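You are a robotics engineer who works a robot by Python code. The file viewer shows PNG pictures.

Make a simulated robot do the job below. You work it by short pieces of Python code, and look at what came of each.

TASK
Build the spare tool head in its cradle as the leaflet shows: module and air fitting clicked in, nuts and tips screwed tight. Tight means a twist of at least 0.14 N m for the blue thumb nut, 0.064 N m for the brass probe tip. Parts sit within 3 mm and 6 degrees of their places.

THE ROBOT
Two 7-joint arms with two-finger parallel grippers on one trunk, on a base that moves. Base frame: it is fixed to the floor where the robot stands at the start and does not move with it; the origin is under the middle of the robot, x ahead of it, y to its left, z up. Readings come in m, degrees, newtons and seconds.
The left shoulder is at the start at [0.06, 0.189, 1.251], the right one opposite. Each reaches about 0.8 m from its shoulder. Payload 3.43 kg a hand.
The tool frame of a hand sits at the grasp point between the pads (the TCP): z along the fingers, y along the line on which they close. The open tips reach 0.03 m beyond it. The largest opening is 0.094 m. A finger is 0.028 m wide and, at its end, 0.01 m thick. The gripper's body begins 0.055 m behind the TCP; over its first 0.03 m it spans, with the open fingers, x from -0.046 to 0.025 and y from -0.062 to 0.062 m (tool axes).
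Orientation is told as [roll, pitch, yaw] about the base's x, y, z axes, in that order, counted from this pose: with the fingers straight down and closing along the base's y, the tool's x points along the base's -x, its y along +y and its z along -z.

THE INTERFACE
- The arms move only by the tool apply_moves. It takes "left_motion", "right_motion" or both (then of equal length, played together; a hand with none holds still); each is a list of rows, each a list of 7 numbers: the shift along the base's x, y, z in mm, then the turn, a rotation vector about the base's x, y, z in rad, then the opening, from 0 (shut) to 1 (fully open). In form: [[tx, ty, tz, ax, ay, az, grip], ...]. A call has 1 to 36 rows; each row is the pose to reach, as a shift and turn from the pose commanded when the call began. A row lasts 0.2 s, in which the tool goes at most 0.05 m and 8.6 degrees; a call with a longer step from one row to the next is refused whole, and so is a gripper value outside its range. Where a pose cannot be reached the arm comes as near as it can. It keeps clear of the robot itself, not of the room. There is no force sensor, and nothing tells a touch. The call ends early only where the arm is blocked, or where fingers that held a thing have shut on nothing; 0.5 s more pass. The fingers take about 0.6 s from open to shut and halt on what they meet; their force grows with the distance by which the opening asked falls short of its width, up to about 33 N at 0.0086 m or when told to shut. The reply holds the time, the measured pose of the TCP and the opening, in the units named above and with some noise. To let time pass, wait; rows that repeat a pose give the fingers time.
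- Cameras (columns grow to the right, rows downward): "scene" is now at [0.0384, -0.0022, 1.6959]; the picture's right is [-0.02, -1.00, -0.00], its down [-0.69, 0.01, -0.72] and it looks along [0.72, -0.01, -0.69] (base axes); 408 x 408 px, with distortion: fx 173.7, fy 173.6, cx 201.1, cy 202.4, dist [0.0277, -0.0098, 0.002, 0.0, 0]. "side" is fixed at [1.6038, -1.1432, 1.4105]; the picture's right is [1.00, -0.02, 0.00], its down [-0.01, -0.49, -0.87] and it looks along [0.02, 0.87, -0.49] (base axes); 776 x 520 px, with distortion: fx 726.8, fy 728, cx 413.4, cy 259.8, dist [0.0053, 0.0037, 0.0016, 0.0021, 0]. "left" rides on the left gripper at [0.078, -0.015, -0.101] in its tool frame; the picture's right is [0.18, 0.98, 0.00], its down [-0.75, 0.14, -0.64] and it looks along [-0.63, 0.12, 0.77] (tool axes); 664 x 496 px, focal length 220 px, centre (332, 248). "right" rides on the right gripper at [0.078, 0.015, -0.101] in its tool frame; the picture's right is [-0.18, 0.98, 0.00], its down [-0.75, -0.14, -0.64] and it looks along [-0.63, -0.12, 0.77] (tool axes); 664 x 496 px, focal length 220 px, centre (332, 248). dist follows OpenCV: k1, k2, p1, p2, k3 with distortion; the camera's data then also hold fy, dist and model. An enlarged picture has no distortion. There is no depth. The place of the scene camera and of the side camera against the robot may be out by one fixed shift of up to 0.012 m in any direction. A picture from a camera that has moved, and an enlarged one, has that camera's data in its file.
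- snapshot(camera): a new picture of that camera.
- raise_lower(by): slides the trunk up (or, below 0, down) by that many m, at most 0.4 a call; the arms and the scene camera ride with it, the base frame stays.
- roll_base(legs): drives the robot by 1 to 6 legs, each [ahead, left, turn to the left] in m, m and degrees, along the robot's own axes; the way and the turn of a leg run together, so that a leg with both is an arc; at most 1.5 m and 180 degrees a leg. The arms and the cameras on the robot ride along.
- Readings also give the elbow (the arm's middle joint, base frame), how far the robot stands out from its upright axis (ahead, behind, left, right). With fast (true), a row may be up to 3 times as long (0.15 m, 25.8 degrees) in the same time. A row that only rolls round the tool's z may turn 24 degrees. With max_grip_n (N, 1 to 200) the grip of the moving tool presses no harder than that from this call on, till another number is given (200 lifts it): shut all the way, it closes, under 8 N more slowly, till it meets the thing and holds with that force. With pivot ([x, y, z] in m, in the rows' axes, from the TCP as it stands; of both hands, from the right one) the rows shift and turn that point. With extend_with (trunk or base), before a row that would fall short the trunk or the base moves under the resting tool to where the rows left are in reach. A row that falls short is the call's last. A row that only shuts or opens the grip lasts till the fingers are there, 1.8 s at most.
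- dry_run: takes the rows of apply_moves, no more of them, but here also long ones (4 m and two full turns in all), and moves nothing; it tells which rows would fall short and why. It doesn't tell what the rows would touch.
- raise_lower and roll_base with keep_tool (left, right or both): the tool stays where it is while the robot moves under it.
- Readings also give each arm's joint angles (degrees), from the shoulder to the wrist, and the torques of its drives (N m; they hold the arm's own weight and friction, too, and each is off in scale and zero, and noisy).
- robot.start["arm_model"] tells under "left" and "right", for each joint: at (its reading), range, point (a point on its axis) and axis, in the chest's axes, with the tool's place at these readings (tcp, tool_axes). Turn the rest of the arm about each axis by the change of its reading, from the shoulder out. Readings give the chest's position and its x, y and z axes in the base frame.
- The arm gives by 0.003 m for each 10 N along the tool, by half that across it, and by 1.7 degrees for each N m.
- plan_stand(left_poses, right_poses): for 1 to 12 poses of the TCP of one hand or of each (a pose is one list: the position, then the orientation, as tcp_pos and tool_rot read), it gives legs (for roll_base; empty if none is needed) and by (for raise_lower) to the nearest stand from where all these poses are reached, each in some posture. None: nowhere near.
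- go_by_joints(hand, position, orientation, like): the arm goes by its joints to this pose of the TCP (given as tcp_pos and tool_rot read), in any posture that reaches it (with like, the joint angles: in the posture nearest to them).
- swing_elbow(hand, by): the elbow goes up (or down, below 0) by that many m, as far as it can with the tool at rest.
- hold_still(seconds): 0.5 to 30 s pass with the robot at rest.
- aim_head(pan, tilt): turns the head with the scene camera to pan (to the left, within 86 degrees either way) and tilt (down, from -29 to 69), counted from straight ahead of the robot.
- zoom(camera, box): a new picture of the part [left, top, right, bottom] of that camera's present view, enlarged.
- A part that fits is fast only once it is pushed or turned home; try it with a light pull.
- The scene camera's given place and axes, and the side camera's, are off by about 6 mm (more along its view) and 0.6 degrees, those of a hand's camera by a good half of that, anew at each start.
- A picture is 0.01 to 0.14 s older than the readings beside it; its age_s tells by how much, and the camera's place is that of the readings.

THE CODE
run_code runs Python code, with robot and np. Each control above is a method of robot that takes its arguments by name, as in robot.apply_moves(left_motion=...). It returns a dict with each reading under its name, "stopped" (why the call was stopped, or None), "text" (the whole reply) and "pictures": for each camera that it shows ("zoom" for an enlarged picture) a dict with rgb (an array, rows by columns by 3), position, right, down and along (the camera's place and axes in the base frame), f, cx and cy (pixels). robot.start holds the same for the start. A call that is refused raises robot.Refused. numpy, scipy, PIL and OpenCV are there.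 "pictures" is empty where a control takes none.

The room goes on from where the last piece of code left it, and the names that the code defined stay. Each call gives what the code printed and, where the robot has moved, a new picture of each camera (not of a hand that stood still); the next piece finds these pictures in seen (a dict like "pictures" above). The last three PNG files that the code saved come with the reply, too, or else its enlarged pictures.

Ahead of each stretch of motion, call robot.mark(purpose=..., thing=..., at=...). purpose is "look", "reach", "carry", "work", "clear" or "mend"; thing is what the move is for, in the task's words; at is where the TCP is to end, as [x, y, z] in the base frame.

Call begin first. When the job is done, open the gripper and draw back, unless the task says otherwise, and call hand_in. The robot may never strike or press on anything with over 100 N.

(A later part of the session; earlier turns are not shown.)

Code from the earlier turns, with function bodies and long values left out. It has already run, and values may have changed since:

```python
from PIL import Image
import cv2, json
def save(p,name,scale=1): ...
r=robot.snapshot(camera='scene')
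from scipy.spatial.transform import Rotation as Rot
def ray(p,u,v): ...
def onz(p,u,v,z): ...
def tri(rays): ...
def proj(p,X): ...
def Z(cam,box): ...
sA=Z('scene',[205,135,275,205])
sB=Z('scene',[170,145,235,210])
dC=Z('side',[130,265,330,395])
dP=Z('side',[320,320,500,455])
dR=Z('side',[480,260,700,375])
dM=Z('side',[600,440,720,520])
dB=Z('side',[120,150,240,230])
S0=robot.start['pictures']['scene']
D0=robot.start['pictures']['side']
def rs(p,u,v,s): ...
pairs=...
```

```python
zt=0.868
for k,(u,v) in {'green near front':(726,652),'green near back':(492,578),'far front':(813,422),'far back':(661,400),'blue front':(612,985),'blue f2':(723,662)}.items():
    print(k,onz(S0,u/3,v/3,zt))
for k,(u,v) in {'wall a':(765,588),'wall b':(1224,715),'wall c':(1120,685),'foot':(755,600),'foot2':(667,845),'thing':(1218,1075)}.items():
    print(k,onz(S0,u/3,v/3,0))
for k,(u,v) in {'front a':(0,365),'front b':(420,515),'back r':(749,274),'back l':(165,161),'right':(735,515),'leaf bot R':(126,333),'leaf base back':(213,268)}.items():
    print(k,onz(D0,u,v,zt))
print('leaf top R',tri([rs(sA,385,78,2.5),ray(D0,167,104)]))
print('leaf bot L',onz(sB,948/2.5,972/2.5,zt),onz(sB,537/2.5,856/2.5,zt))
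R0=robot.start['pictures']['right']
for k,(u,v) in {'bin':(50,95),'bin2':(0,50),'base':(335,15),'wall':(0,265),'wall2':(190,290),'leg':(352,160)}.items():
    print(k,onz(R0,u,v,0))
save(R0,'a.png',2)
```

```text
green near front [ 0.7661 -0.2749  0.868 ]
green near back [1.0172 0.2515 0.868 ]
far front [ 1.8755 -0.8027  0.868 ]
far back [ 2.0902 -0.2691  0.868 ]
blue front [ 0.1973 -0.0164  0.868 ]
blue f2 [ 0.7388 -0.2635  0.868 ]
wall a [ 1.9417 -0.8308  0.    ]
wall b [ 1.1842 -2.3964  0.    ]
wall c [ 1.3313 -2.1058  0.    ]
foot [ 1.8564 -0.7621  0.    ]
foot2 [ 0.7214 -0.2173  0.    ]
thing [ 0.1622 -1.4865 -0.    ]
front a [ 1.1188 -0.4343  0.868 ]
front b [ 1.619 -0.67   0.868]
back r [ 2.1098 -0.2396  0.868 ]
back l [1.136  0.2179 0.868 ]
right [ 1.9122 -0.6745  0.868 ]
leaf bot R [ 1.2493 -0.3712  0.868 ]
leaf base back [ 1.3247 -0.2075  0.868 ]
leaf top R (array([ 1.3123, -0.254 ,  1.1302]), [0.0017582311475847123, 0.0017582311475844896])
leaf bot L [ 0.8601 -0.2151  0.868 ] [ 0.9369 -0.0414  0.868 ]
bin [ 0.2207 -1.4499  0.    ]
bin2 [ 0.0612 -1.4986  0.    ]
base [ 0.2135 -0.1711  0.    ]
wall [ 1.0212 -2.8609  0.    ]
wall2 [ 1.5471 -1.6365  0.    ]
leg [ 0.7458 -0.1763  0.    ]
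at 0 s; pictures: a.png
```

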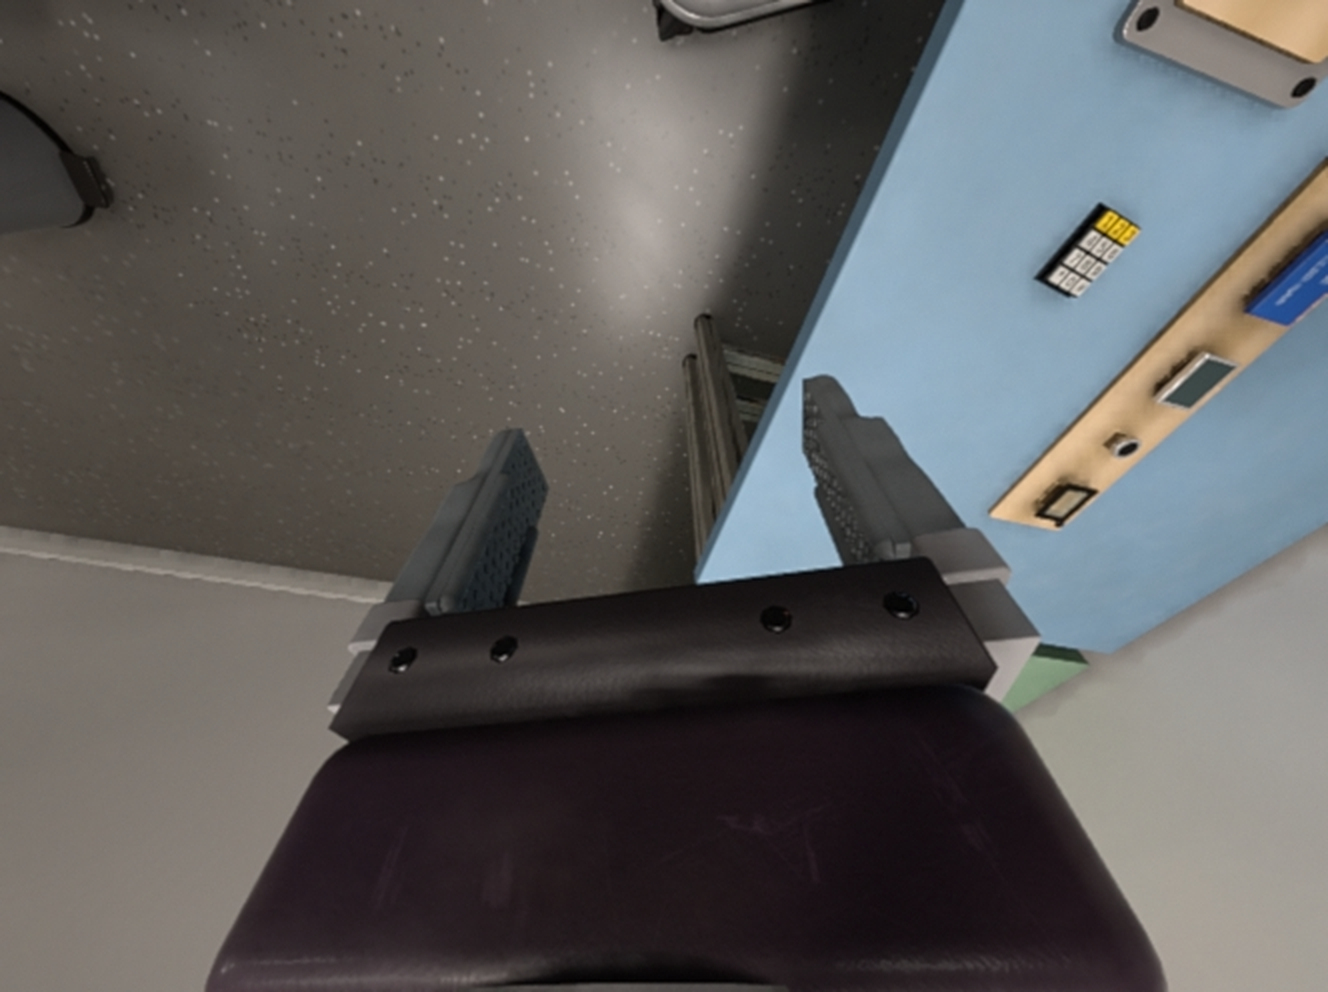

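```python
L0=robot.start['pictures']['left']
print('keypad',tri([ray(L0,264,122),ray(R0,544,126),ray(S0,572/3,800/3)]))
a=onz(sB,482/2.5,331/2.5,0.96);b=onz(sB,506/2.5,400/2.5,0.96);print(a,b,np.linalg.norm(a-b),np.degrees(np.arctan2(*(a-b)[1::-1])))
a=onz(sB,464/2.5,399/2.5,0.892);b=onz(sB,525/2.5,570/2.5,0.892);print(a,b,np.linalg.norm(a-b),np.degrees(np.arctan2(*(a-b)[1::-1])))
TH=np.radians(-25.5); U=np.array([np.cos(TH),np.sin(TH),0]); N=np.array([-np.sin(TH),np.cos(TH),0]); EZ=np.array([0,0,1.])
def W(u,n,z=0): return u*U+n*N+z*EZ
def T(p): return np.array([p@U,p@N,p[2]])
print(robot.plan_stand(left_poses=[[1.198,-0.025,0.915,0,0,15],[1.395,-0.385,0.93,0,0,154]],right_poses=[[1.8333,-0.6694,0.91,0,0,64],[*W(1.84,0.40,0.92),0,0,64],[1.593,-0.5686,0.92,0,0,154],[1.395,-0.385,0.93,0,0,154]]))
for i in range(3):
    r=robot.snapshot(camera='left'); print({a:b for a,b in r['pictures']['left'].items() if a!='rgb'},[k for k in r])
```

```text
keypad (array([0.4548, 0.0508, 0.8527]), [0.007349768434773049, 0.0047178272855946495, 0.008085325610043206])
[ 1.2261 -0.022   0.96  ] [ 1.1637 -0.0326  0.96  ] 0.06330629344253554 9.58085860669184
[ 1.2691 -0.0131  0.892 ] [ 1.1178 -0.0411  0.892 ] 0.1538367272454289 10.464052607337917
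{'stopped': None, 'text': 'legs: [[1.2, -0.525, 0.0], [0.0, 0.0, 60.0]]\nby: 0.0', 'legs': [[1.2, -0.525, 0.0], [0.0, 0.0, 60.0]], 'by': 0.0, 'pictures': {}}
{'position': array([0.3749, 0.1368, 1.1904]), 'right': array([-0.1826,  0.9832,  0.0003]), 'down': array([0.7539, 0.1398, 0.6419]), 'along': array([ 0.6311,  0.1175, -0.7668]), 'f': 220.0, 'cx': 332.0, 'cy': 248.0, 'age_s': 0.051} ['stopped', 'text', 'taken', 'pictures']
{'position': array([0.3749, 0.1368, 1.1904]), 'right': array([-0.1826,  0.9832,  0.0003]), 'down': array([0.7539, 0.1398, 0.6419]), 'along': array([ 0.6311,  0.1175, -0.7668]), 'f': 220.0, 'cx': 332.0, 'cy': 248.0, 'age_s': 0.051} ['stopped', 'text', 'taken', 'pictures']
{'position': array([0.3749, 0.1368, 1.1904]), 'right': array([-0.1826,  0.9832,  0.0003]), 'down': array([0.7539, 0.1398, 0.6419]), 'along': array([ 0.6311,  0.1175, -0.7668]), 'f': 220.0, 'cx': 332.0, 'cy': 248.0, 'age_s': 0.051} ['stopped', 'text', 'taken', 'pictures']
at 0 s; pictures: scene, side
```

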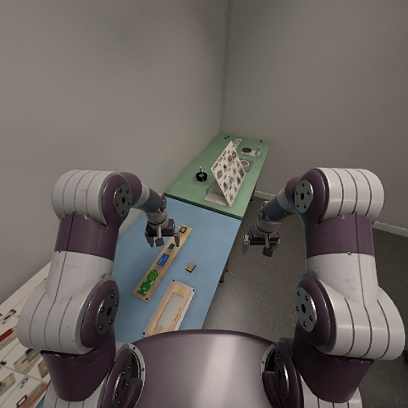

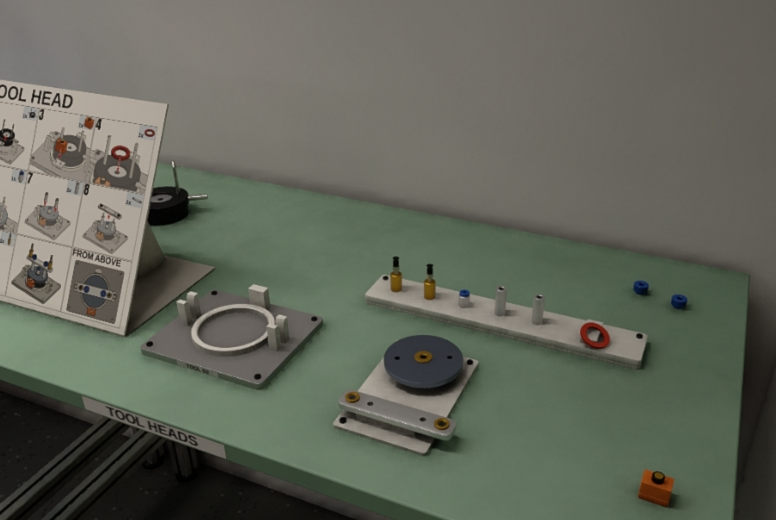

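```python
RB=np.diag([-1.,1,-1])
def Rtool(rpy): return Rot.from_euler('xyz',rpy,degrees=True).as_matrix()@RB
def Ryaw(y): return Rtool([0,0,y])
def rpy(R): return Rot.from_matrix(R@RB).as_euler('xyz',degrees=True)
CMD={h:[np.array(robot.start[h+'_tcp_pos'],float),Ryaw(0),1.0] for h in('left','right')}
LOG=[]; last=robot.start
def show(r,hs=('left','right')):
    print('t',r['time_s'],'stopped',r['stopped'],'base',r['robot x, y, heading'],'chest',r['chest position'])
    for h in hs:
        print(h,np.array(r[h+'_tcp_pos']),r[h+'_tool_rot'],'w',r[h+'_grip_width'],'err mm',np.round((np.array(r[h+'_tcp_pos'])-CMD[h][0])*1e3,1),'\n   q',r[h+'_joint angles'],'tq',r[h+'_joint torques'])
def mkrows(h,wps,v=0.22,w=38.,rad=0.04,ease=2):
    """wps: list of (pos,R,grip); rounded corners, eased ends"""
    p0,R0_,g0=CMD[h]
    P=[p0];Rs=[R0_];G=[g0]
    for p,R,g in wps:
        P.append(P[-1] if p is None else np.array(p,float));Rs.append(Rs[-1] if R is None else R);G.append(G[-1] if g is None else g)
    n=len(P)-1
    dR=[Rot.from_matrix(Rs[i+1]@Rs[i].T).as_rotvec() for i in range(n)]
    Ln=[np.linalg.norm(P[i+1]-P[i]) for i in range(n)]
    def lin(s):
        i=min(int(s),n-1);t=s-i
        return P[i]+t*(P[i+1]-P[i]),Rot.from_rotvec(dR[i]*t).as_matrix()@Rs[i],G[i]+t*(G[i+1]-G[i])
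    def at(s):
        p,R,g=lin(s);k=int(round(s))
        if 0<k<n and min(Ln[k-1],Ln[k])>1e-4:
            r_=min(rad,0.45*Ln[k-1],0.45*Ln[k]);a=r_/Ln[k-1];b=r_/Ln[k]
            if r_>0 and k-a<s<k+b:
                t=0.5*(s-(k-a))/a if s<k else 0.5+0.5*(s-k)/b
                p=(1-t)**2*lin(k-a)[0]+2*t*(1-t)*P[k]+t*t*lin(k+b)[0]
        return p,R,g
    ss=np.linspace(0,n,80*n+1);X=[at(s) for s in ss]
    dt=[max(np.linalg.norm(X[i+1][0]-X[i][0])/v,np.degrees(Rot.from_matrix(X[i+1][1]@X[i][1].T).magnitude())/w,abs(X[i+1][2]-X[i][2])/1.5,1e-6) for i in range(len(ss)-1)]
    tt=np.r_[0,np.cumsum(dt)];Tt=tt[-1]
    m=1
    while True:
        wt=np.array([min(1,(i+1)/(ease+1),(m-i)/(ease+1)) for i in range(m)])
        if wt.sum()*0.2>=Tt:break
        m+=1
    out=[at(np.interp(c,tt,ss)) for c in np.cumsum(wt)/wt.sum()*Tt]
    out[-1]=(P[-1],Rs[-1],G[-1])
    return out
def torows(h,poses):
    p0,R0_,g0=CMD[h]
    return [[*map(float,(p-p0)*1e3),*map(float,Rot.from_matrix(R@R0_.T).as_rotvec()),float(np.clip(g,0,1))] for p,R,g in poses]
def play(poses,quiet=False,**kw):
    """poses: {hand: list of poses}"""
    global last
    m=max(len(v) for v in poses.values())
    poses={h:list(v)+[v[-1]]*(m-len(v)) for h,v in poses.items()}
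    for i in range(0,m,36):
        r=robot.apply_moves(**{h+'_motion':torows(h,v[i:i+36]) for h,v in poses.items()},**kw)
        last=r
        for h,v in poses.items(): CMD[h]=list(v[i:i+36][-1])
        LOG.append(({h:(CMD[h][0].copy(),CMD[h][1].copy(),CMD[h][2]) for h in CMD},{k:x for k,x in r.items() if k!='pictures'}))
        if r['stopped']:
            print('STOPPED',r['text']);break
    if not quiet: show(r,list(poses))
    return r
def go(h,wps,v=0.22,w=38.,rad=0.04,ease=2,**kw): return play({h:mkrows(h,wps,v,w,rad,ease)},**kw)
def dry(h,wps,**k):
    ps=mkrows(h,wps,**k);print(len(ps),'rows')
    if len(ps)>36: ps=ps[::-1][::int(np.ceil(len(ps)/36))][::-1]
    print(robot.dry_run(**{h+'_motion':torows(h,ps)})['text'])
def mark(p,t,at): robot.mark(purpose=p,thing=t,at=[float(x) for x in at])
mark('reach','tool head body',[1.198,-0.025,0.945])
r=go('left',[(CMD['left'][0]+[0,0,0.115],Ryaw(-55),None)])
print(r['text'])
```

```text
t 2.5 stopped None base [0.0035, -0.0018, -0.2] chest [0.0023, 0.0002, 1.2496]
left [0.4548 0.1515 1.2021] [0.0, -0.1, -53.6] w 0.0941 err mm [ 1.3  0.2 -2.6] 
   q [-5.5, 17.5, 8.6, 97.8, 0.1, 55.9, -48.3] tq [0.19, -11.53, -9.05, -2.67, -0.02, 0.08, 0.03]
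time_s: 2.5
left_tcp_pos: [0.4548, 0.1515, 1.2021]
left_tool_rot: [0.0, -0.1, -53.6]
left_grip_width: 0.0941
left_joint angles: [-5.5, 17.5, 8.6, 97.8, 0.1, 55.9, -48.3]
left_joint torques: [0.19, -11.53, -9.05, -2.67, -0.02, 0.08, 0.03]
left_elbow: [0.2096, 0.1752, 1.5301]
left hand out of reach, approached as far as the arm can: row 10 (row 10: joint 6 at its end (1 is at the shoulder); short by 0.003 m and 1.0 degrees)
right_tcp_pos: [0.4232, -0.2211, 1.0759]
right_tool_rot: [0.0, 0.1, 0.0]
right_grip_width: 0.0943
right_joint angles: [5.1, 22.7, 18.1, 107.5, 0.0, 31.7, -5.1]
right_joint torques: [0.59, -9.21, -9.56, -1.5, -0.11, 0.04, -0.01]
right_elbow: [0.2499, -0.2079, 1.4963]
left joints allow a turn about the tool's z of: [120.0, -220.0]
trunk travel left (down, up): [-0.823, 0.167]
robot x, y, heading: [0.0035, -0.0018, -0.2]
stands out: [0.513, 0.23, 0.26, 0.283]
chest position: [0.0023, 0.0002, 1.2496]
chest axes: [[1.0, 0.0, -0.0017], [0.0, 1.0, 0.0002], [0.0017, -0.0002, 1.0]]
head pan, tilt: [-1.1, 43.5]
at 2 s; pictures: scene, left, side
```

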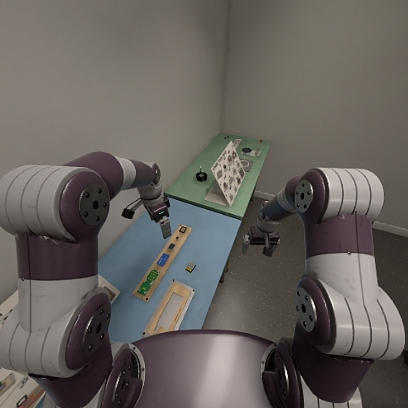

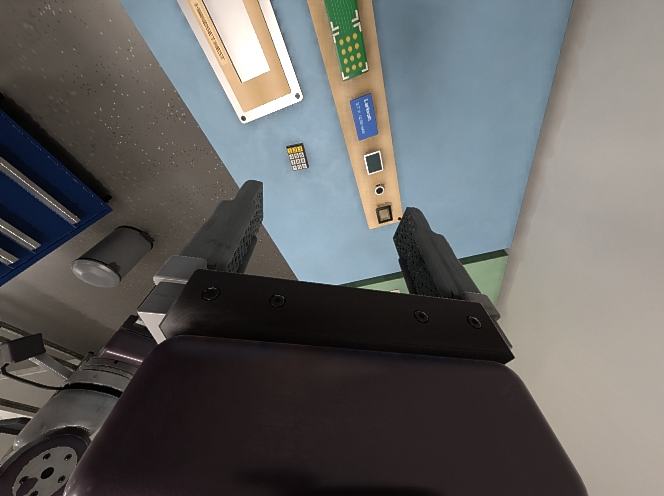

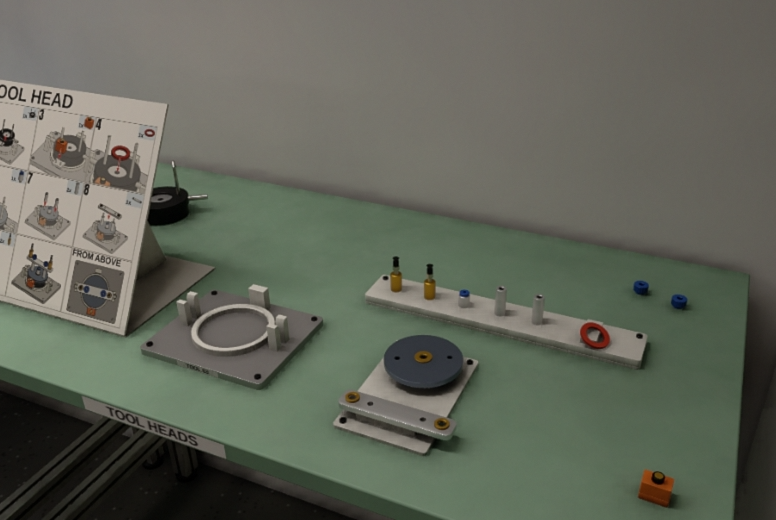

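```python
def Rz(a):
    a=np.radians(a);return np.array([[np.cos(a),-np.sin(a),0],[np.sin(a),np.cos(a),0],[0,0,1]])
bx,by,bh=last['robot x, y, heading']
p1=W(0.55,-0.30);p2=W(1.335,-0.09);turn=64.5-bh
l1=Rz(-bh)@(p1-[bx,by,0]); th=np.radians(turn)
l2=Rz(-bh-turn/2)@(p2-p1)*(th/2)/np.sin(th/2)
legs=[[float(l1[0]),float(l1[1]),0.],[float(l2[0]),float(l2[1]),float(turn)]]
print(legs,p2)
mark('reach','tool head body',[1.198,-0.025,0.945])
r=robot.roll_base(legs=legs);last=r
print(r['text']); print(T(np.r_[r['robot x, y, heading'][:2],0]))
```

```text
[[0.3655317814479208, -0.5044838180073585, 0.0], [0.6304176416240587, -0.581186192987358, 64.7]] [ 1.1662 -0.656   0.    ]
time_s: 10.2
left_tcp_pos: [1.2051, -0.1497, 1.2015]
left_tool_rot: [-0.1, -0.1, 12.8]
left_grip_width: 0.0941
left_joint angles: [-5.4, 17.3, 8.6, 97.9, 0.1, 55.9, -48.3]
left_joint torques: [0.32, -11.16, -9.32, -2.89, 0.04, 0.14, -0.08]
left_elbow: [1.0857, -0.364, 1.5284]
right_tcp_pos: [1.5352, -0.3274, 1.0768]
right_tool_rot: [-0.1, 0.1, 66.5]
right_grip_width: 0.0943
right_joint angles: [5.1, 22.6, 18.2, 107.5, 0.0, 31.7, -5.1]
right_joint torques: [0.47, -8.75, -9.83, -1.64, -0.15, 0.12, 0.03]
right_elbow: [1.4523, -0.4762, 1.4969]
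trunk travel left (down, up): [-0.823, 0.167]
robot x, y, heading: [1.166, -0.6236, 66.8]
stands out: [0.511, 0.249, 0.261, 0.283]
chest position: [1.1644, -0.6238, 1.2502]
chest axes: [[0.3979, 0.9174, -0.0012], [-0.9174, 0.3979, -0.0004], [0.0001, 0.0012, 1.0]]
head pan, tilt: [-1.1, 43.5]
cut short: leg 2
[ 1.3209 -0.0609  0.    ]
at 10 s; pictures: scene, right, left, side
```

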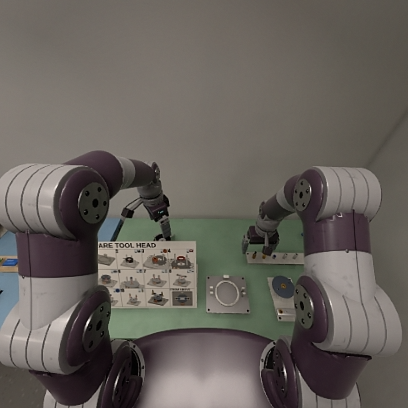

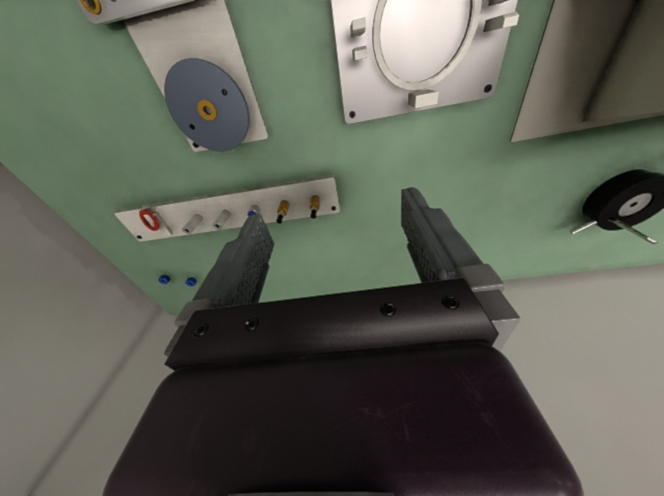

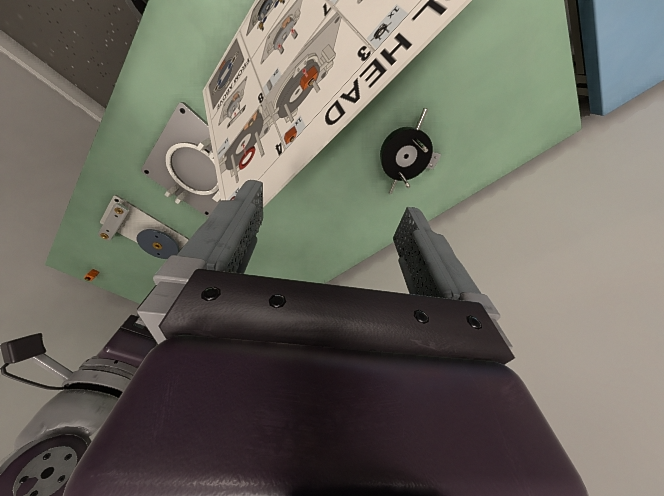

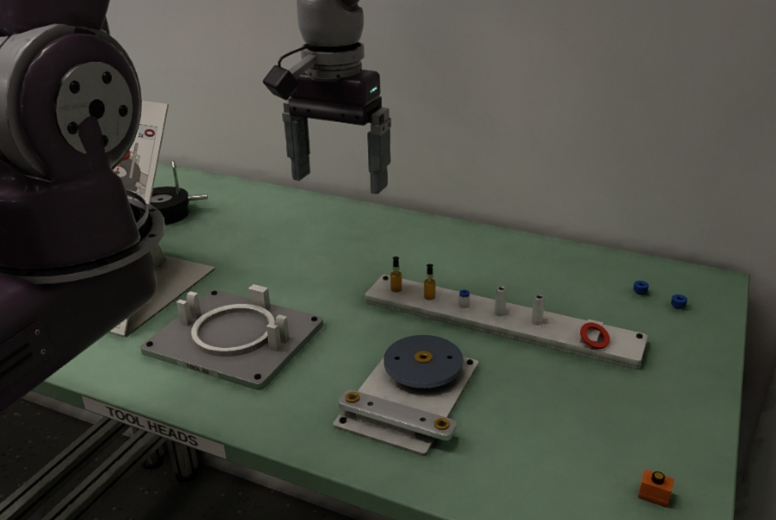

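```python
print(r['stopped'],[k for k in r])
save(Z('scene',[95,240,165,310]),'a.png',2.5)
save(Z('left',[360,100,460,200]),'b.png',1.6)
save(Z('side',[250,20,420,200]),'c.png',1.5)
for h in('left','right'):
    p=seen[h];print({a:b for a,b in p.items() if a!='rgb'})
```

```text
None ['stopped', 'text', 'time_s', 'left_tcp_pos', 'left_tool_rot', 'left_grip_width', 'left_joint angles', 'left_joint torques', 'left_elbow', 'right_tcp_pos', 'right_tool_rot', 'right_grip_width', 'right_joint angles', 'right_joint torques', 'right_elbow', 'trunk travel left (down, up)', 'robot x, y, heading', 'stands out', 'chest position', 'chest axes', 'head pan, tilt', 'cut short', 'pictures']
{'position': array([ 1.1329, -0.18  ,  1.301 ]), 'right': array([-0.3989,  0.917 ,  0.0009]), 'down': array([0.7003, 0.304 , 0.6459]), 'along': array([ 0.592 ,  0.2582, -0.7634]), 'f': 220.0, 'cx': 332.0, 'cy': 248.0, 'age_s': 0.038}
{'position': array([ 1.4905, -0.3902,  1.1778]), 'right': array([-0.8277,  0.5611, -0.0006]), 'down': array([0.4305, 0.6355, 0.6409]), 'along': array([ 0.36  ,  0.5302, -0.7676]), 'f': 220.0, 'cx': 332.0, 'cy': 248.0, 'age_s': 0.021}
at 10 s; pictures: a.png, b.png, c.png
```

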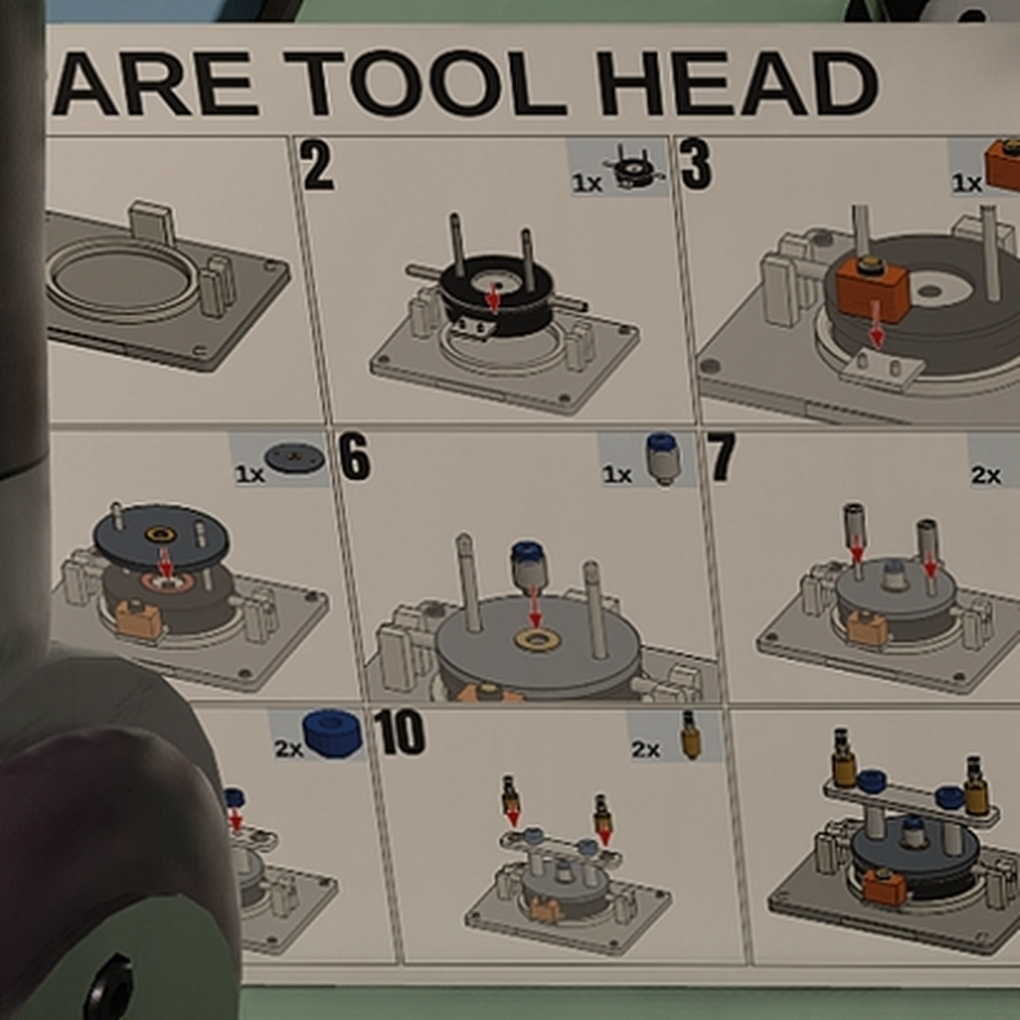

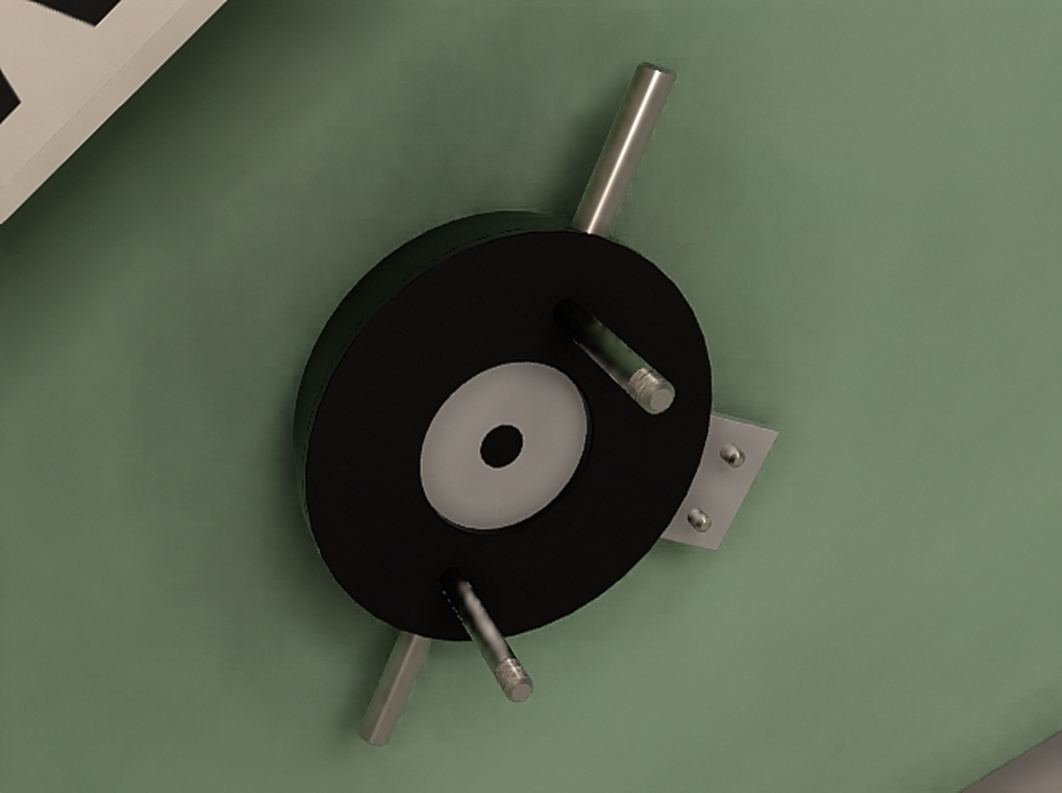

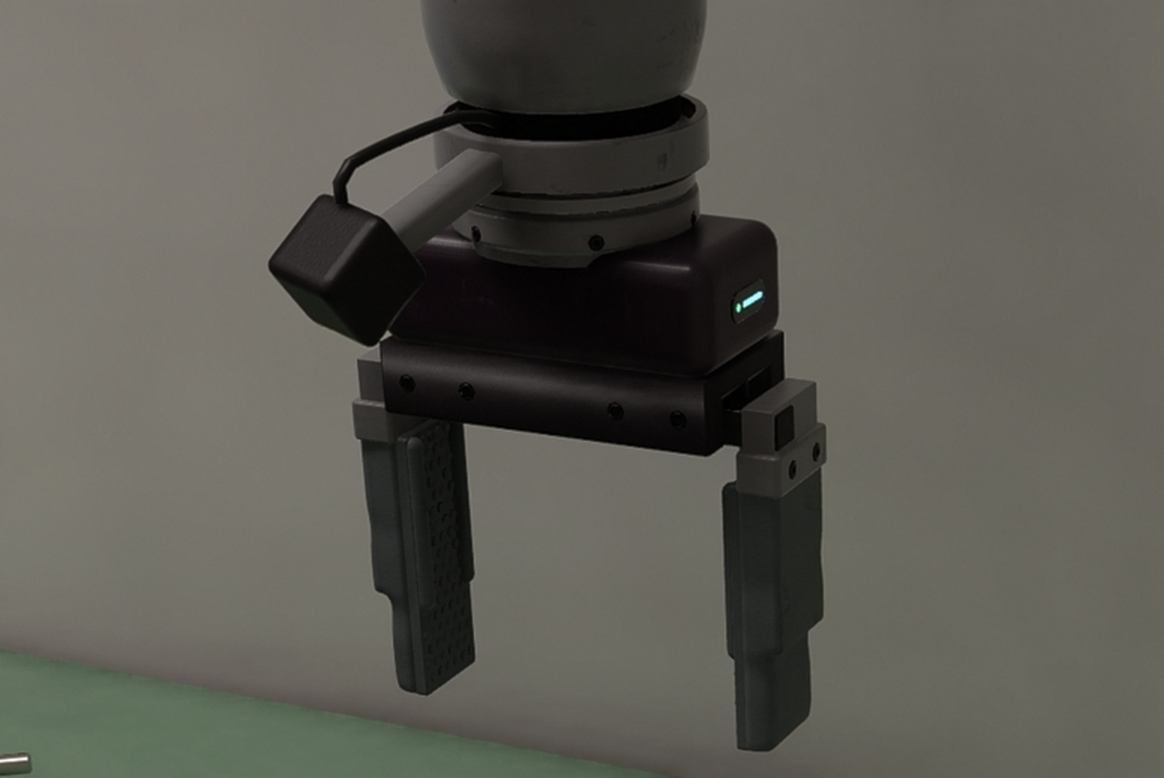

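```python
import time
from scipy import ndimage as ndi
CAL={c:np.zeros(6) for c in('side','scene','left','right')}
SIZE={'side':(776,520),'scene':(408,408),'left':(664,496),'right':(664,496)}
def ortho(M):
    u,s,vt=np.linalg.svd(M);return u@vt
def rv(v): return Rot.from_rotvec(v).as_matrix()
class View:
    def __init__(s,cam):
        s.cam=cam;s.base=robot.snapshot(camera=cam)['pictures'][cam];b=s.base
        s.p0=np.array(b['position'],float);s.R0=ortho(np.c_[b['right'],b['down'],b['along']])
        s.d=np.zeros(6);s.obs={};s.read={k:x for k,x in last.items() if k!='pictures'};s.cmd={h:(CMD[h][0].copy(),CMD[h][1].copy()) for h in CMD};s.pics={}
    def pose(s,cal=None,d=None):
        c=(CAL[s.cam] if cal is None else cal)+(s.d if d is None else d)
        return s.p0+s.R0@c[:3],s.R0@rv(c[3:])
    def nrm(s,X,pose=None):
        p,R=pose or s.pose();Y=(np.atleast_2d(X)-p)@R;return Y[:,:2]/Y[:,2:],Y[:,2]
    def px(s,pic,X):
        return s.nrm(X)[0]*pic['f']+[pic['cx'],pic['cy']]
    def xy(s,pic,uv): return (np.array(uv,float)-[pic['cx'],pic['cy']])/pic['f']
    def rayn(s,xy):
        p,R=s.pose();d=R@np.r_[xy,1.];return p,d/np.linalg.norm(d)
    def ray(s,pic,u,v,sc=1): return s.rayn(s.xy(pic,[(u+.5)/sc-.5,(v+.5)/sc-.5]))
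    def onz(s,pic,u,v,z,sc=1):
        o,d=s.ray(pic,u,v,sc);return o+d*(z-o[2])/d[2]
    def basepx(s,X):
        xy,z=s.nrm(X);return proj(s.base,s.p0+s.R0@np.r_[xy[0],1])[0],z[0]
    def zoom(s,X,size=0.0,name=None):
        (u,v),z=s.basepx(X);Wd,H=SIZE[s.cam]
        if z<=0 or not(0<u<Wd and 0<v<H): return None
        hh=min(max(size/z*s.base['f'],H/6),H);ww=hh*Wd/H
        x0=np.clip(u-ww/2,0,Wd-ww);y0=np.clip(v-hh/2,0,H-hh)
        pic=Z(s.cam,[x0,y0,x0+ww,y0+hh])
        if name:s.pics[name]=pic
        return pic
def blob(view,X,tol=0.012,rad=0.0035):
    pic=view.zoom(X,0.03)
    if pic is None:return None,None
    g=ndi.gaussian_filter(pic['rgb'].astype(float).max(2),0.7)
    c=view.px(pic,X)[0];xy,z=view.nrm(X);k=pic['f']/z[0];sec=np.sqrt(1+xy[0]@xy[0])
    yy,xx=np.mgrid[:g.shape[0],:g.shape[1]];dd=np.hypot(xx-c[0],yy-c[1]);m=dd<(tol+2*rad)*k*sec
    if m.sum()<20:return None,None
    bg=np.percentile(g[m],70);lo=np.percentile(g[m],0.5);lab,n=ndi.label(ndi.binary_fill_holes(g<lo+0.42*(bg-lo)))
    best=None;A0=np.pi*(rad*k)**2*sec
    for i in range(1,n+1):
        mm=lab==i;A=mm.sum()
        if not 0.45*A0<A<1.6*A0:continue
        if mm[0].any() or mm[-1].any() or mm[:,0].any() or mm[:,-1].any():continue
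        hull=cv2.convexHull(np.c_[xx[mm],yy[mm]].astype(np.float32));M=cv2.moments(hull)
        cc=np.array([M['m10'],M['m01']])/M['m00']
        if A>M['m00']*0.98: cc=np.array([xx[mm].mean(),yy[mm].mean()])
        e=np.linalg.norm(cc-c)
        if e<tol*k*sec and(best is None or e<best[0]):best=(e,cc,hull)
    if best is None:return None,None
    cc=best[1];hw=rad*k*sec*2.2;sc=60/hw
    A=np.array([[sc,0,60-sc*cc[0]],[0,sc,60-sc*cc[1]]]);th=cv2.warpAffine(pic['rgb'],A,(120,120),flags=cv2.INTER_CUBIC)
    cv2.polylines(th,[np.round(best[2][:,0]*sc+A[:,2]).astype(np.int32)],True,(255,0,0),1)
    return view.xy(pic,cc),th
def sheet(ths,name,cols=9):
    if not ths:return
    h,w=ths[0].shape[:2];rows=-(-len(ths)//cols);S=np.zeros((rows*h,min(cols,len(ths))*w,3),np.uint8)
    for i,t in enumerate(ths):S[i//cols*h:(i//cols+1)*h,i%cols*w:(i%cols+1)*w]=t
    Image.fromarray(S).save(name)
def marks(view,tol=0.012,keys=None):
    ths=[]
    for k in keys or LM:
        xy,th=blob(view,LM[k],tol)
        if xy is not None:
            view.obs[k]=xy;cv2.putText(th,view.cam[:2]+' '+k,(2,12),0,0.45,(255,255,0),1);ths.append(th)
    return ths
LM={'cFL':onz(D0,150,344,0.881),'cFR':onz(D0,258,376,0.881),'cBL':onz(D0,214,293,0.881),'cBR':onz(D0,314,319,0.881),
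'sFL':onz(D0,343,420,0.875),'sBR':onz(D0,470,362,0.875),'rL':onz(D0,386,278,0.885),'rR':onz(D0,640,336,0.885)}
t0=time.time()
VD=View('side');VS=View('scene');VL=View('left');VR=View('right');VIEWS=[VD,VS,VL,VR]
ths=[]
for v_ in VIEWS: ths+=marks(v_,0.025)
sheet(ths,'a.png');print(time.time()-t0)
for k in LM:print(k,T(LM[k]))
```

```text
17.372603178024292
cFL [1.3468 0.1841 0.881 ]
cFR [1.5036 0.1871 0.881 ]
cBL [1.3447 0.3113 0.881 ]
cBR [1.502  0.3136 0.881 ]
sFL [1.6253 0.1688 0.875 ]
sBR [1.7142 0.3199 0.875 ]
rL [1.5443 0.4378 0.885 ]
rR [1.8907 0.4432 0.885 ]
at 10 s; pictures: a.png
```

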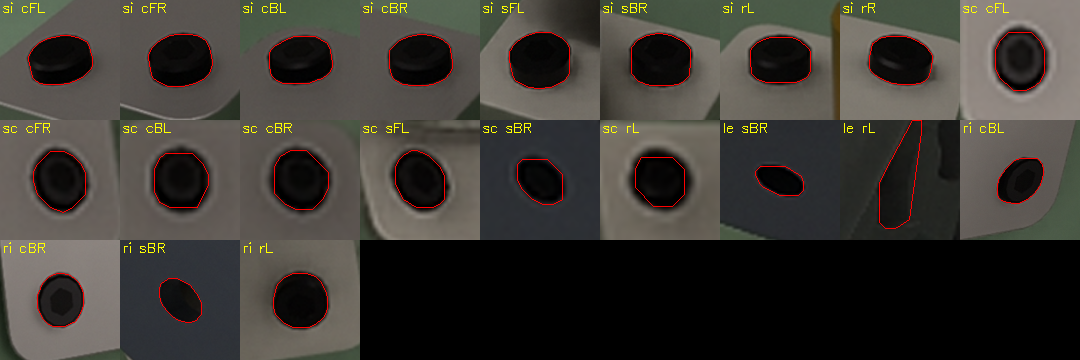

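```python
for v_,k in((VS,'sBR'),(VL,'sBR'),(VL,'rL'),(VR,'sBR')):v_.obs.pop(k)
B0=np.array([1.198,-0.025,0.92])
def multi(pics,name,H=620):
    ims=[np.array(Image.fromarray(p['rgb']).resize((round(p['rgb'].shape[1]*H/p['rgb'].shape[0]),H),Image.LANCZOS)) for p in pics]
    Image.fromarray(np.hstack(ims)).save(name)
save(VL.zoom(B0,0.16,'body'),'a.png',1.5)
save(VR.zoom(B0,0.16,'body'),'b.png',1.5)
save(VL.zoom(W(1.45,0.25,0.88),0.2,'cr'),'c.png',1.5)
VD.zoom(B0,0.12,'body');
```

```text
Traceback (most recent call last):
  File "code13", line 8, in <module>
    save(VR.zoom(B0,0.16,'body'),'b.png',1.5)
    ~~~~^^^^^^^^^^^^^^^^^^^^^^^^^^^^^^^^^^^^^
  File "code1", line 5, in save
    im=Image.fromarray(p['rgb'])
                       ~^^^^^^^
TypeError: 'NoneType' object is not subscriptable
at 10 s; pictures: a.png
```

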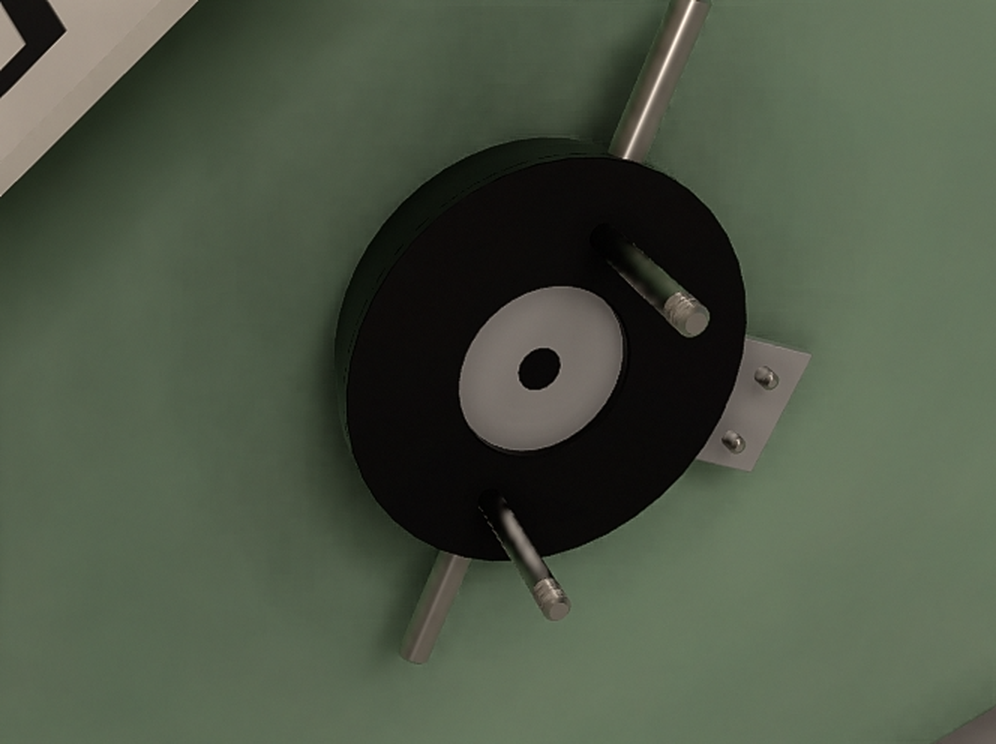

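```python
print(VR.basepx(B0))
VR.pics['body']=Z('right',[554,165,664,247]);save(VR.pics['body'],'b.png',1.5)
save(VL.zoom(W(1.48,0.23,0.88),0.2,'cr'),'c.png',1.5)
save(VD.zoom(B0,0.12,'body'),'a.png',1.5)
```

```text
(array([675.7174, 202.6031]), np.float64(0.2862301725877245))
at 10 s; pictures: b.png, c.png, a.png
```

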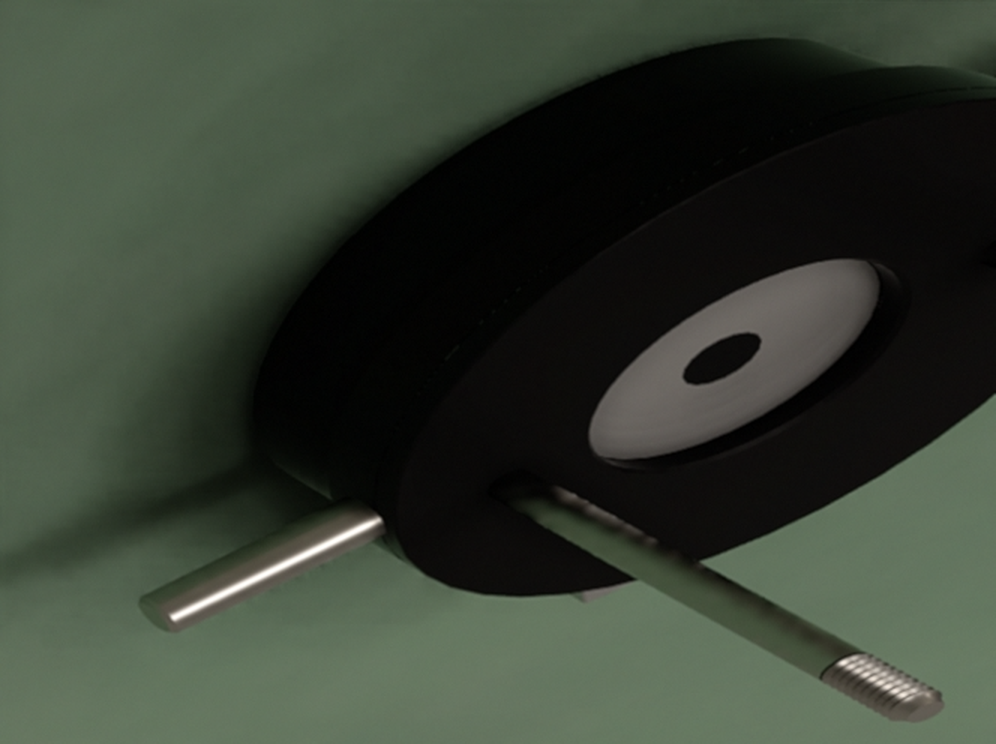

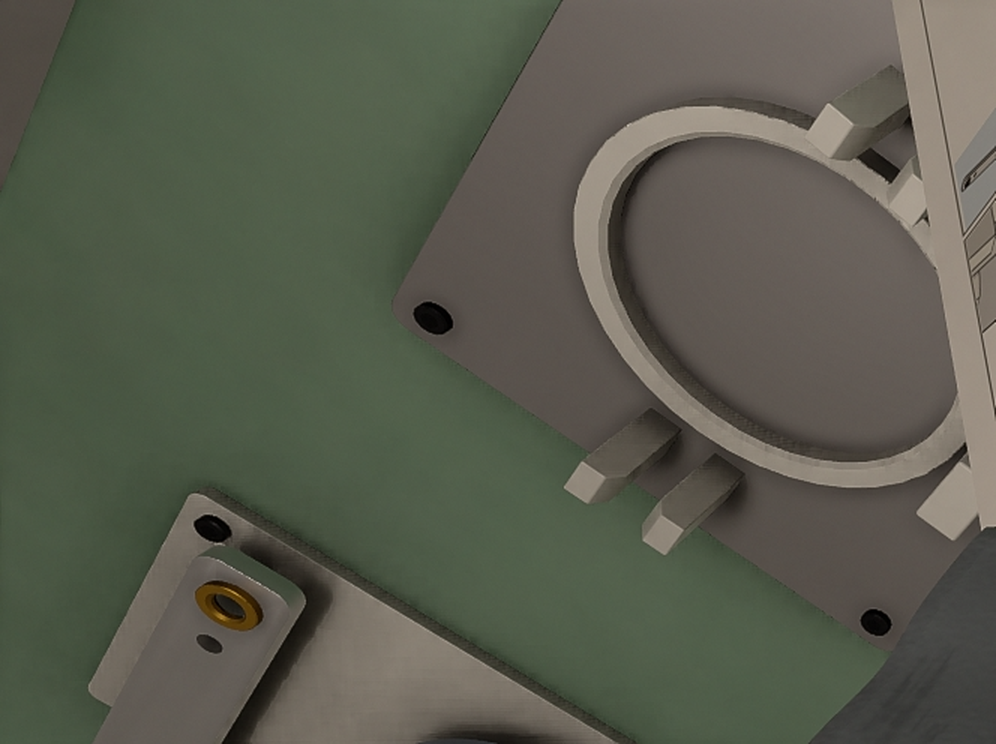

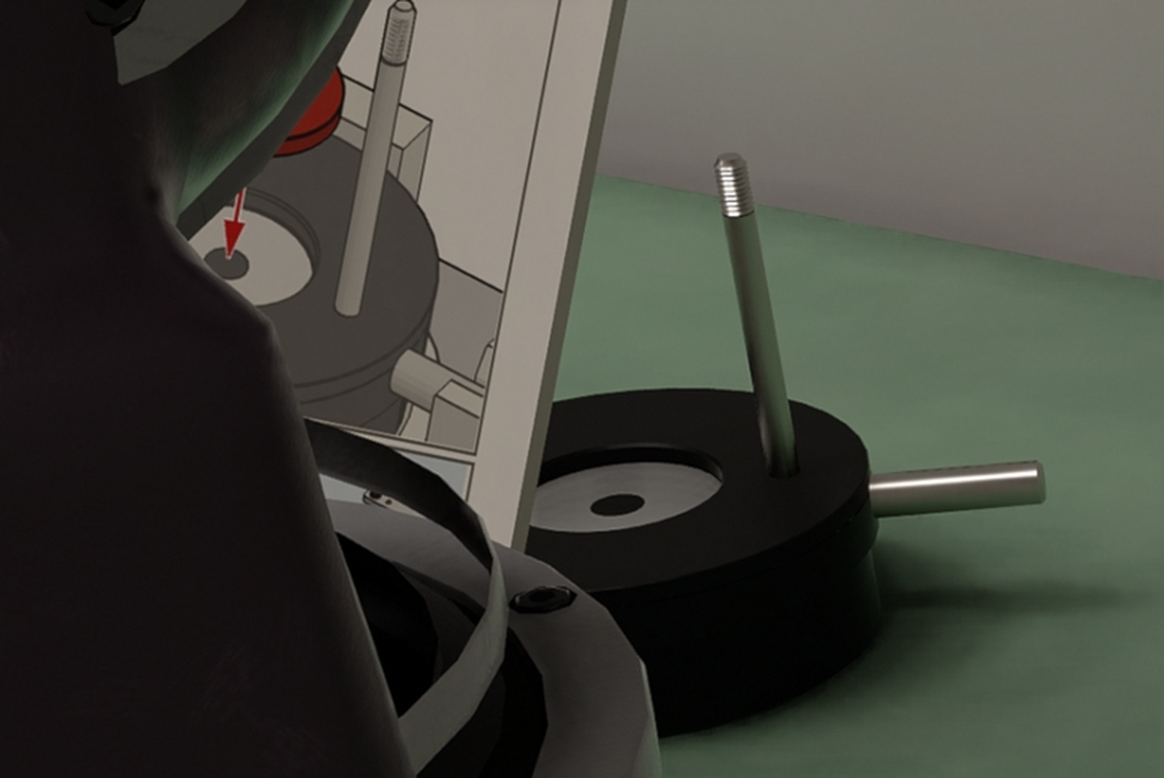

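```python
def put(view,pic,k,u,v,sc=1.5):
    pic=view.pics[pic] if isinstance(pic,str) else pic
    view.obs[k]=view.xy(pic,[(u+.5)/sc-.5,(v+.5)/sc-.5])
put(VL,'body','bc',539,368.5);put(VR,'body','bc',722,359);put(VD,'body','bc',617.5,504)
put(VL,'body','bs1',557,608);put(VR,'body','bs1',928,712);put(VD,'body','bs1',729,156.5)
put(VL,'body','bs2',695,321)
put(VL,'cr','cFR',433,317.5);put(VL,'cr','cBR',875.5,622);put(VL,'cr','sFL',212.5,527.5)
def grid(pic,sc=1.5,step=50):
    im=cv2.resize(pic['rgb'],None,fx=sc,fy=sc,interpolation=cv2.INTER_CUBIC)
    return im
def gam(im,g=0.6): return (255*(im/255.)**g).astype(np.uint8)
def sv(pic,name,sc=1.5,g=0.7): Image.fromarray(gam(grid(pic,sc),g)).save(name)
VR.pics['f1']=Z('right',[195,200,306,283]);VR.pics['f2']=Z('right',[370,175,481,258])
sv(VR.pics['f1'],'a.png');sv(VR.pics['f2'],'b.png')
sv(VD.zoom(np.array(last['right_tcp_pos'])+[0,0,0.02],0.13,'rh'),'c.png')
```

```text
at 10 s; pictures: a.png, b.png, c.png
```

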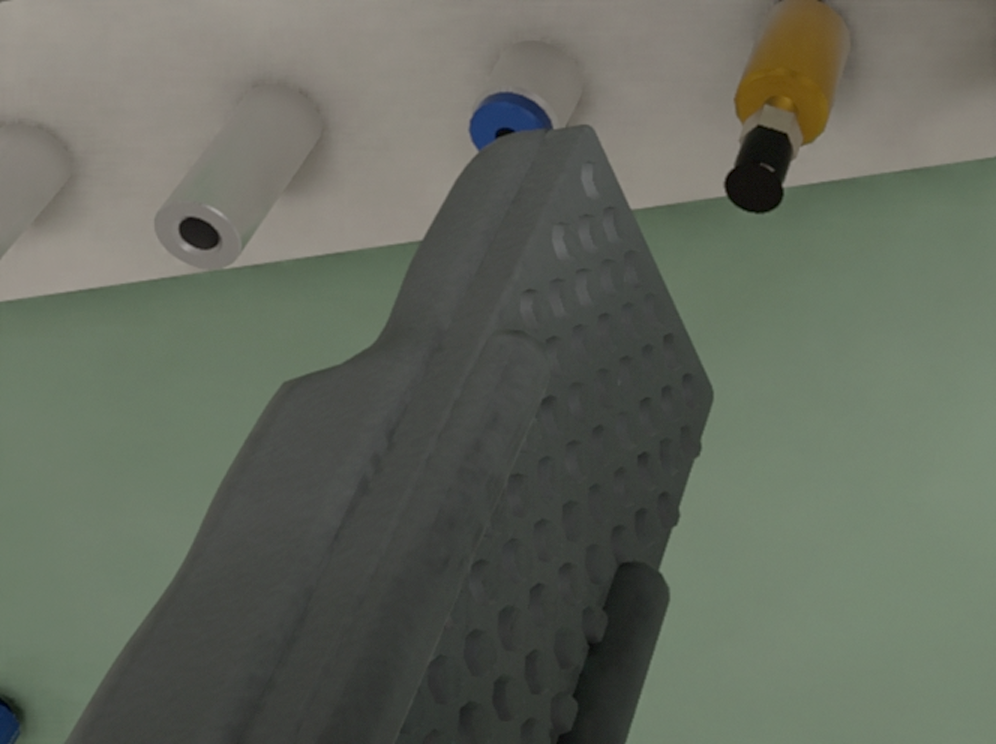

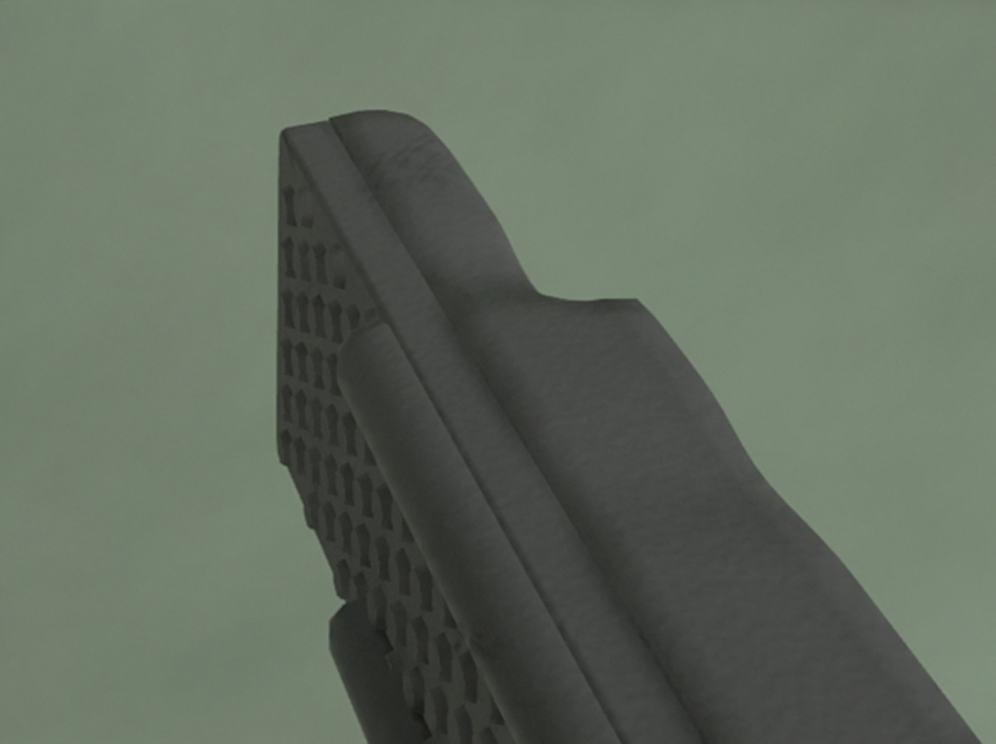

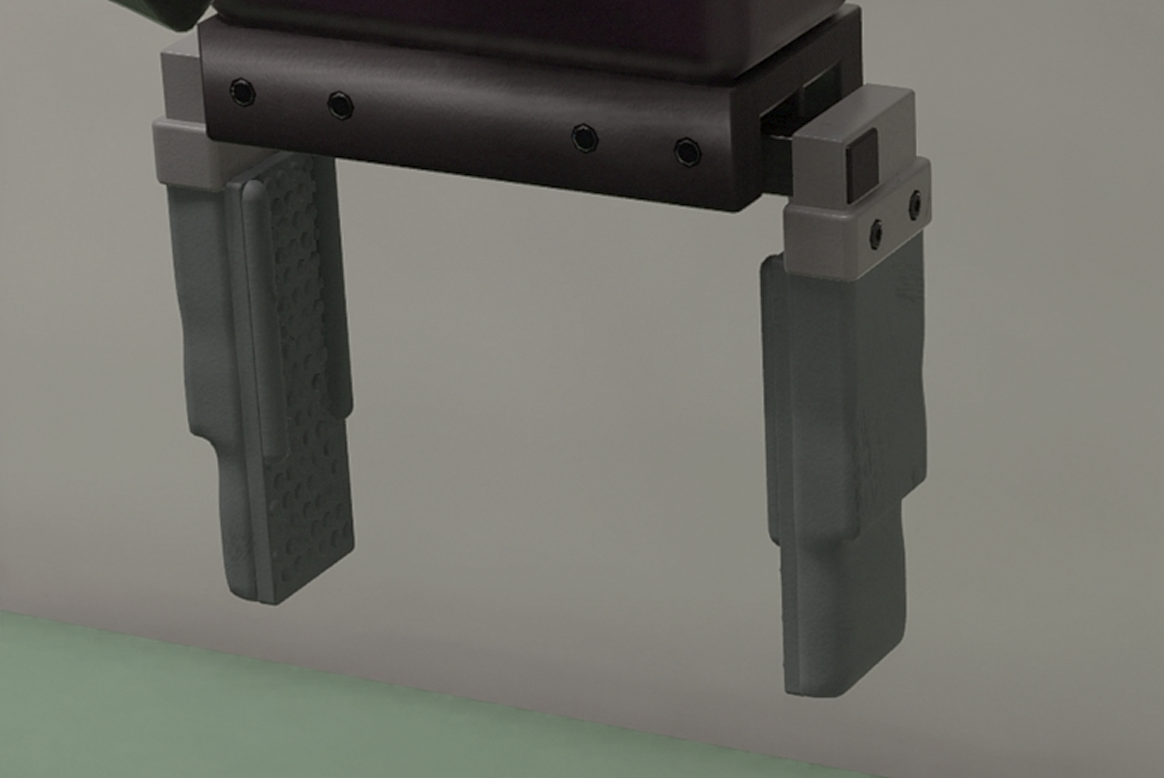

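```python
VL.pics['f1']=Z('left',[185,168,296,251]);VL.pics['f2']=Z('left',[360,195,471,278])
sv(VL.pics['f1'],'a.png');sv(VL.pics['f2'],'b.png')
ths=[];PS={}
for V_,pts in((VR,[(201,330),(252,324),(388,309),(451,302)]),(VL,[(211,293),(277,300),(421,316),(474,322)])):
    for i,(u,v) in enumerate(pts):
        pic=Z(V_.cam,[u-55.5,v-41.5,u+55.5,v+41.5]);V_.pics['ps%d'%i]=pic
        ths.append(gam(cv2.resize(pic['rgb'][248-75:248+75,332-75:332+75],None,fx=2,fy=2,interpolation=cv2.INTER_CUBIC),0.45))
sheet(ths,'c.png',4)
```

```text
at 10 s; pictures: a.png, b.png, c.png
```

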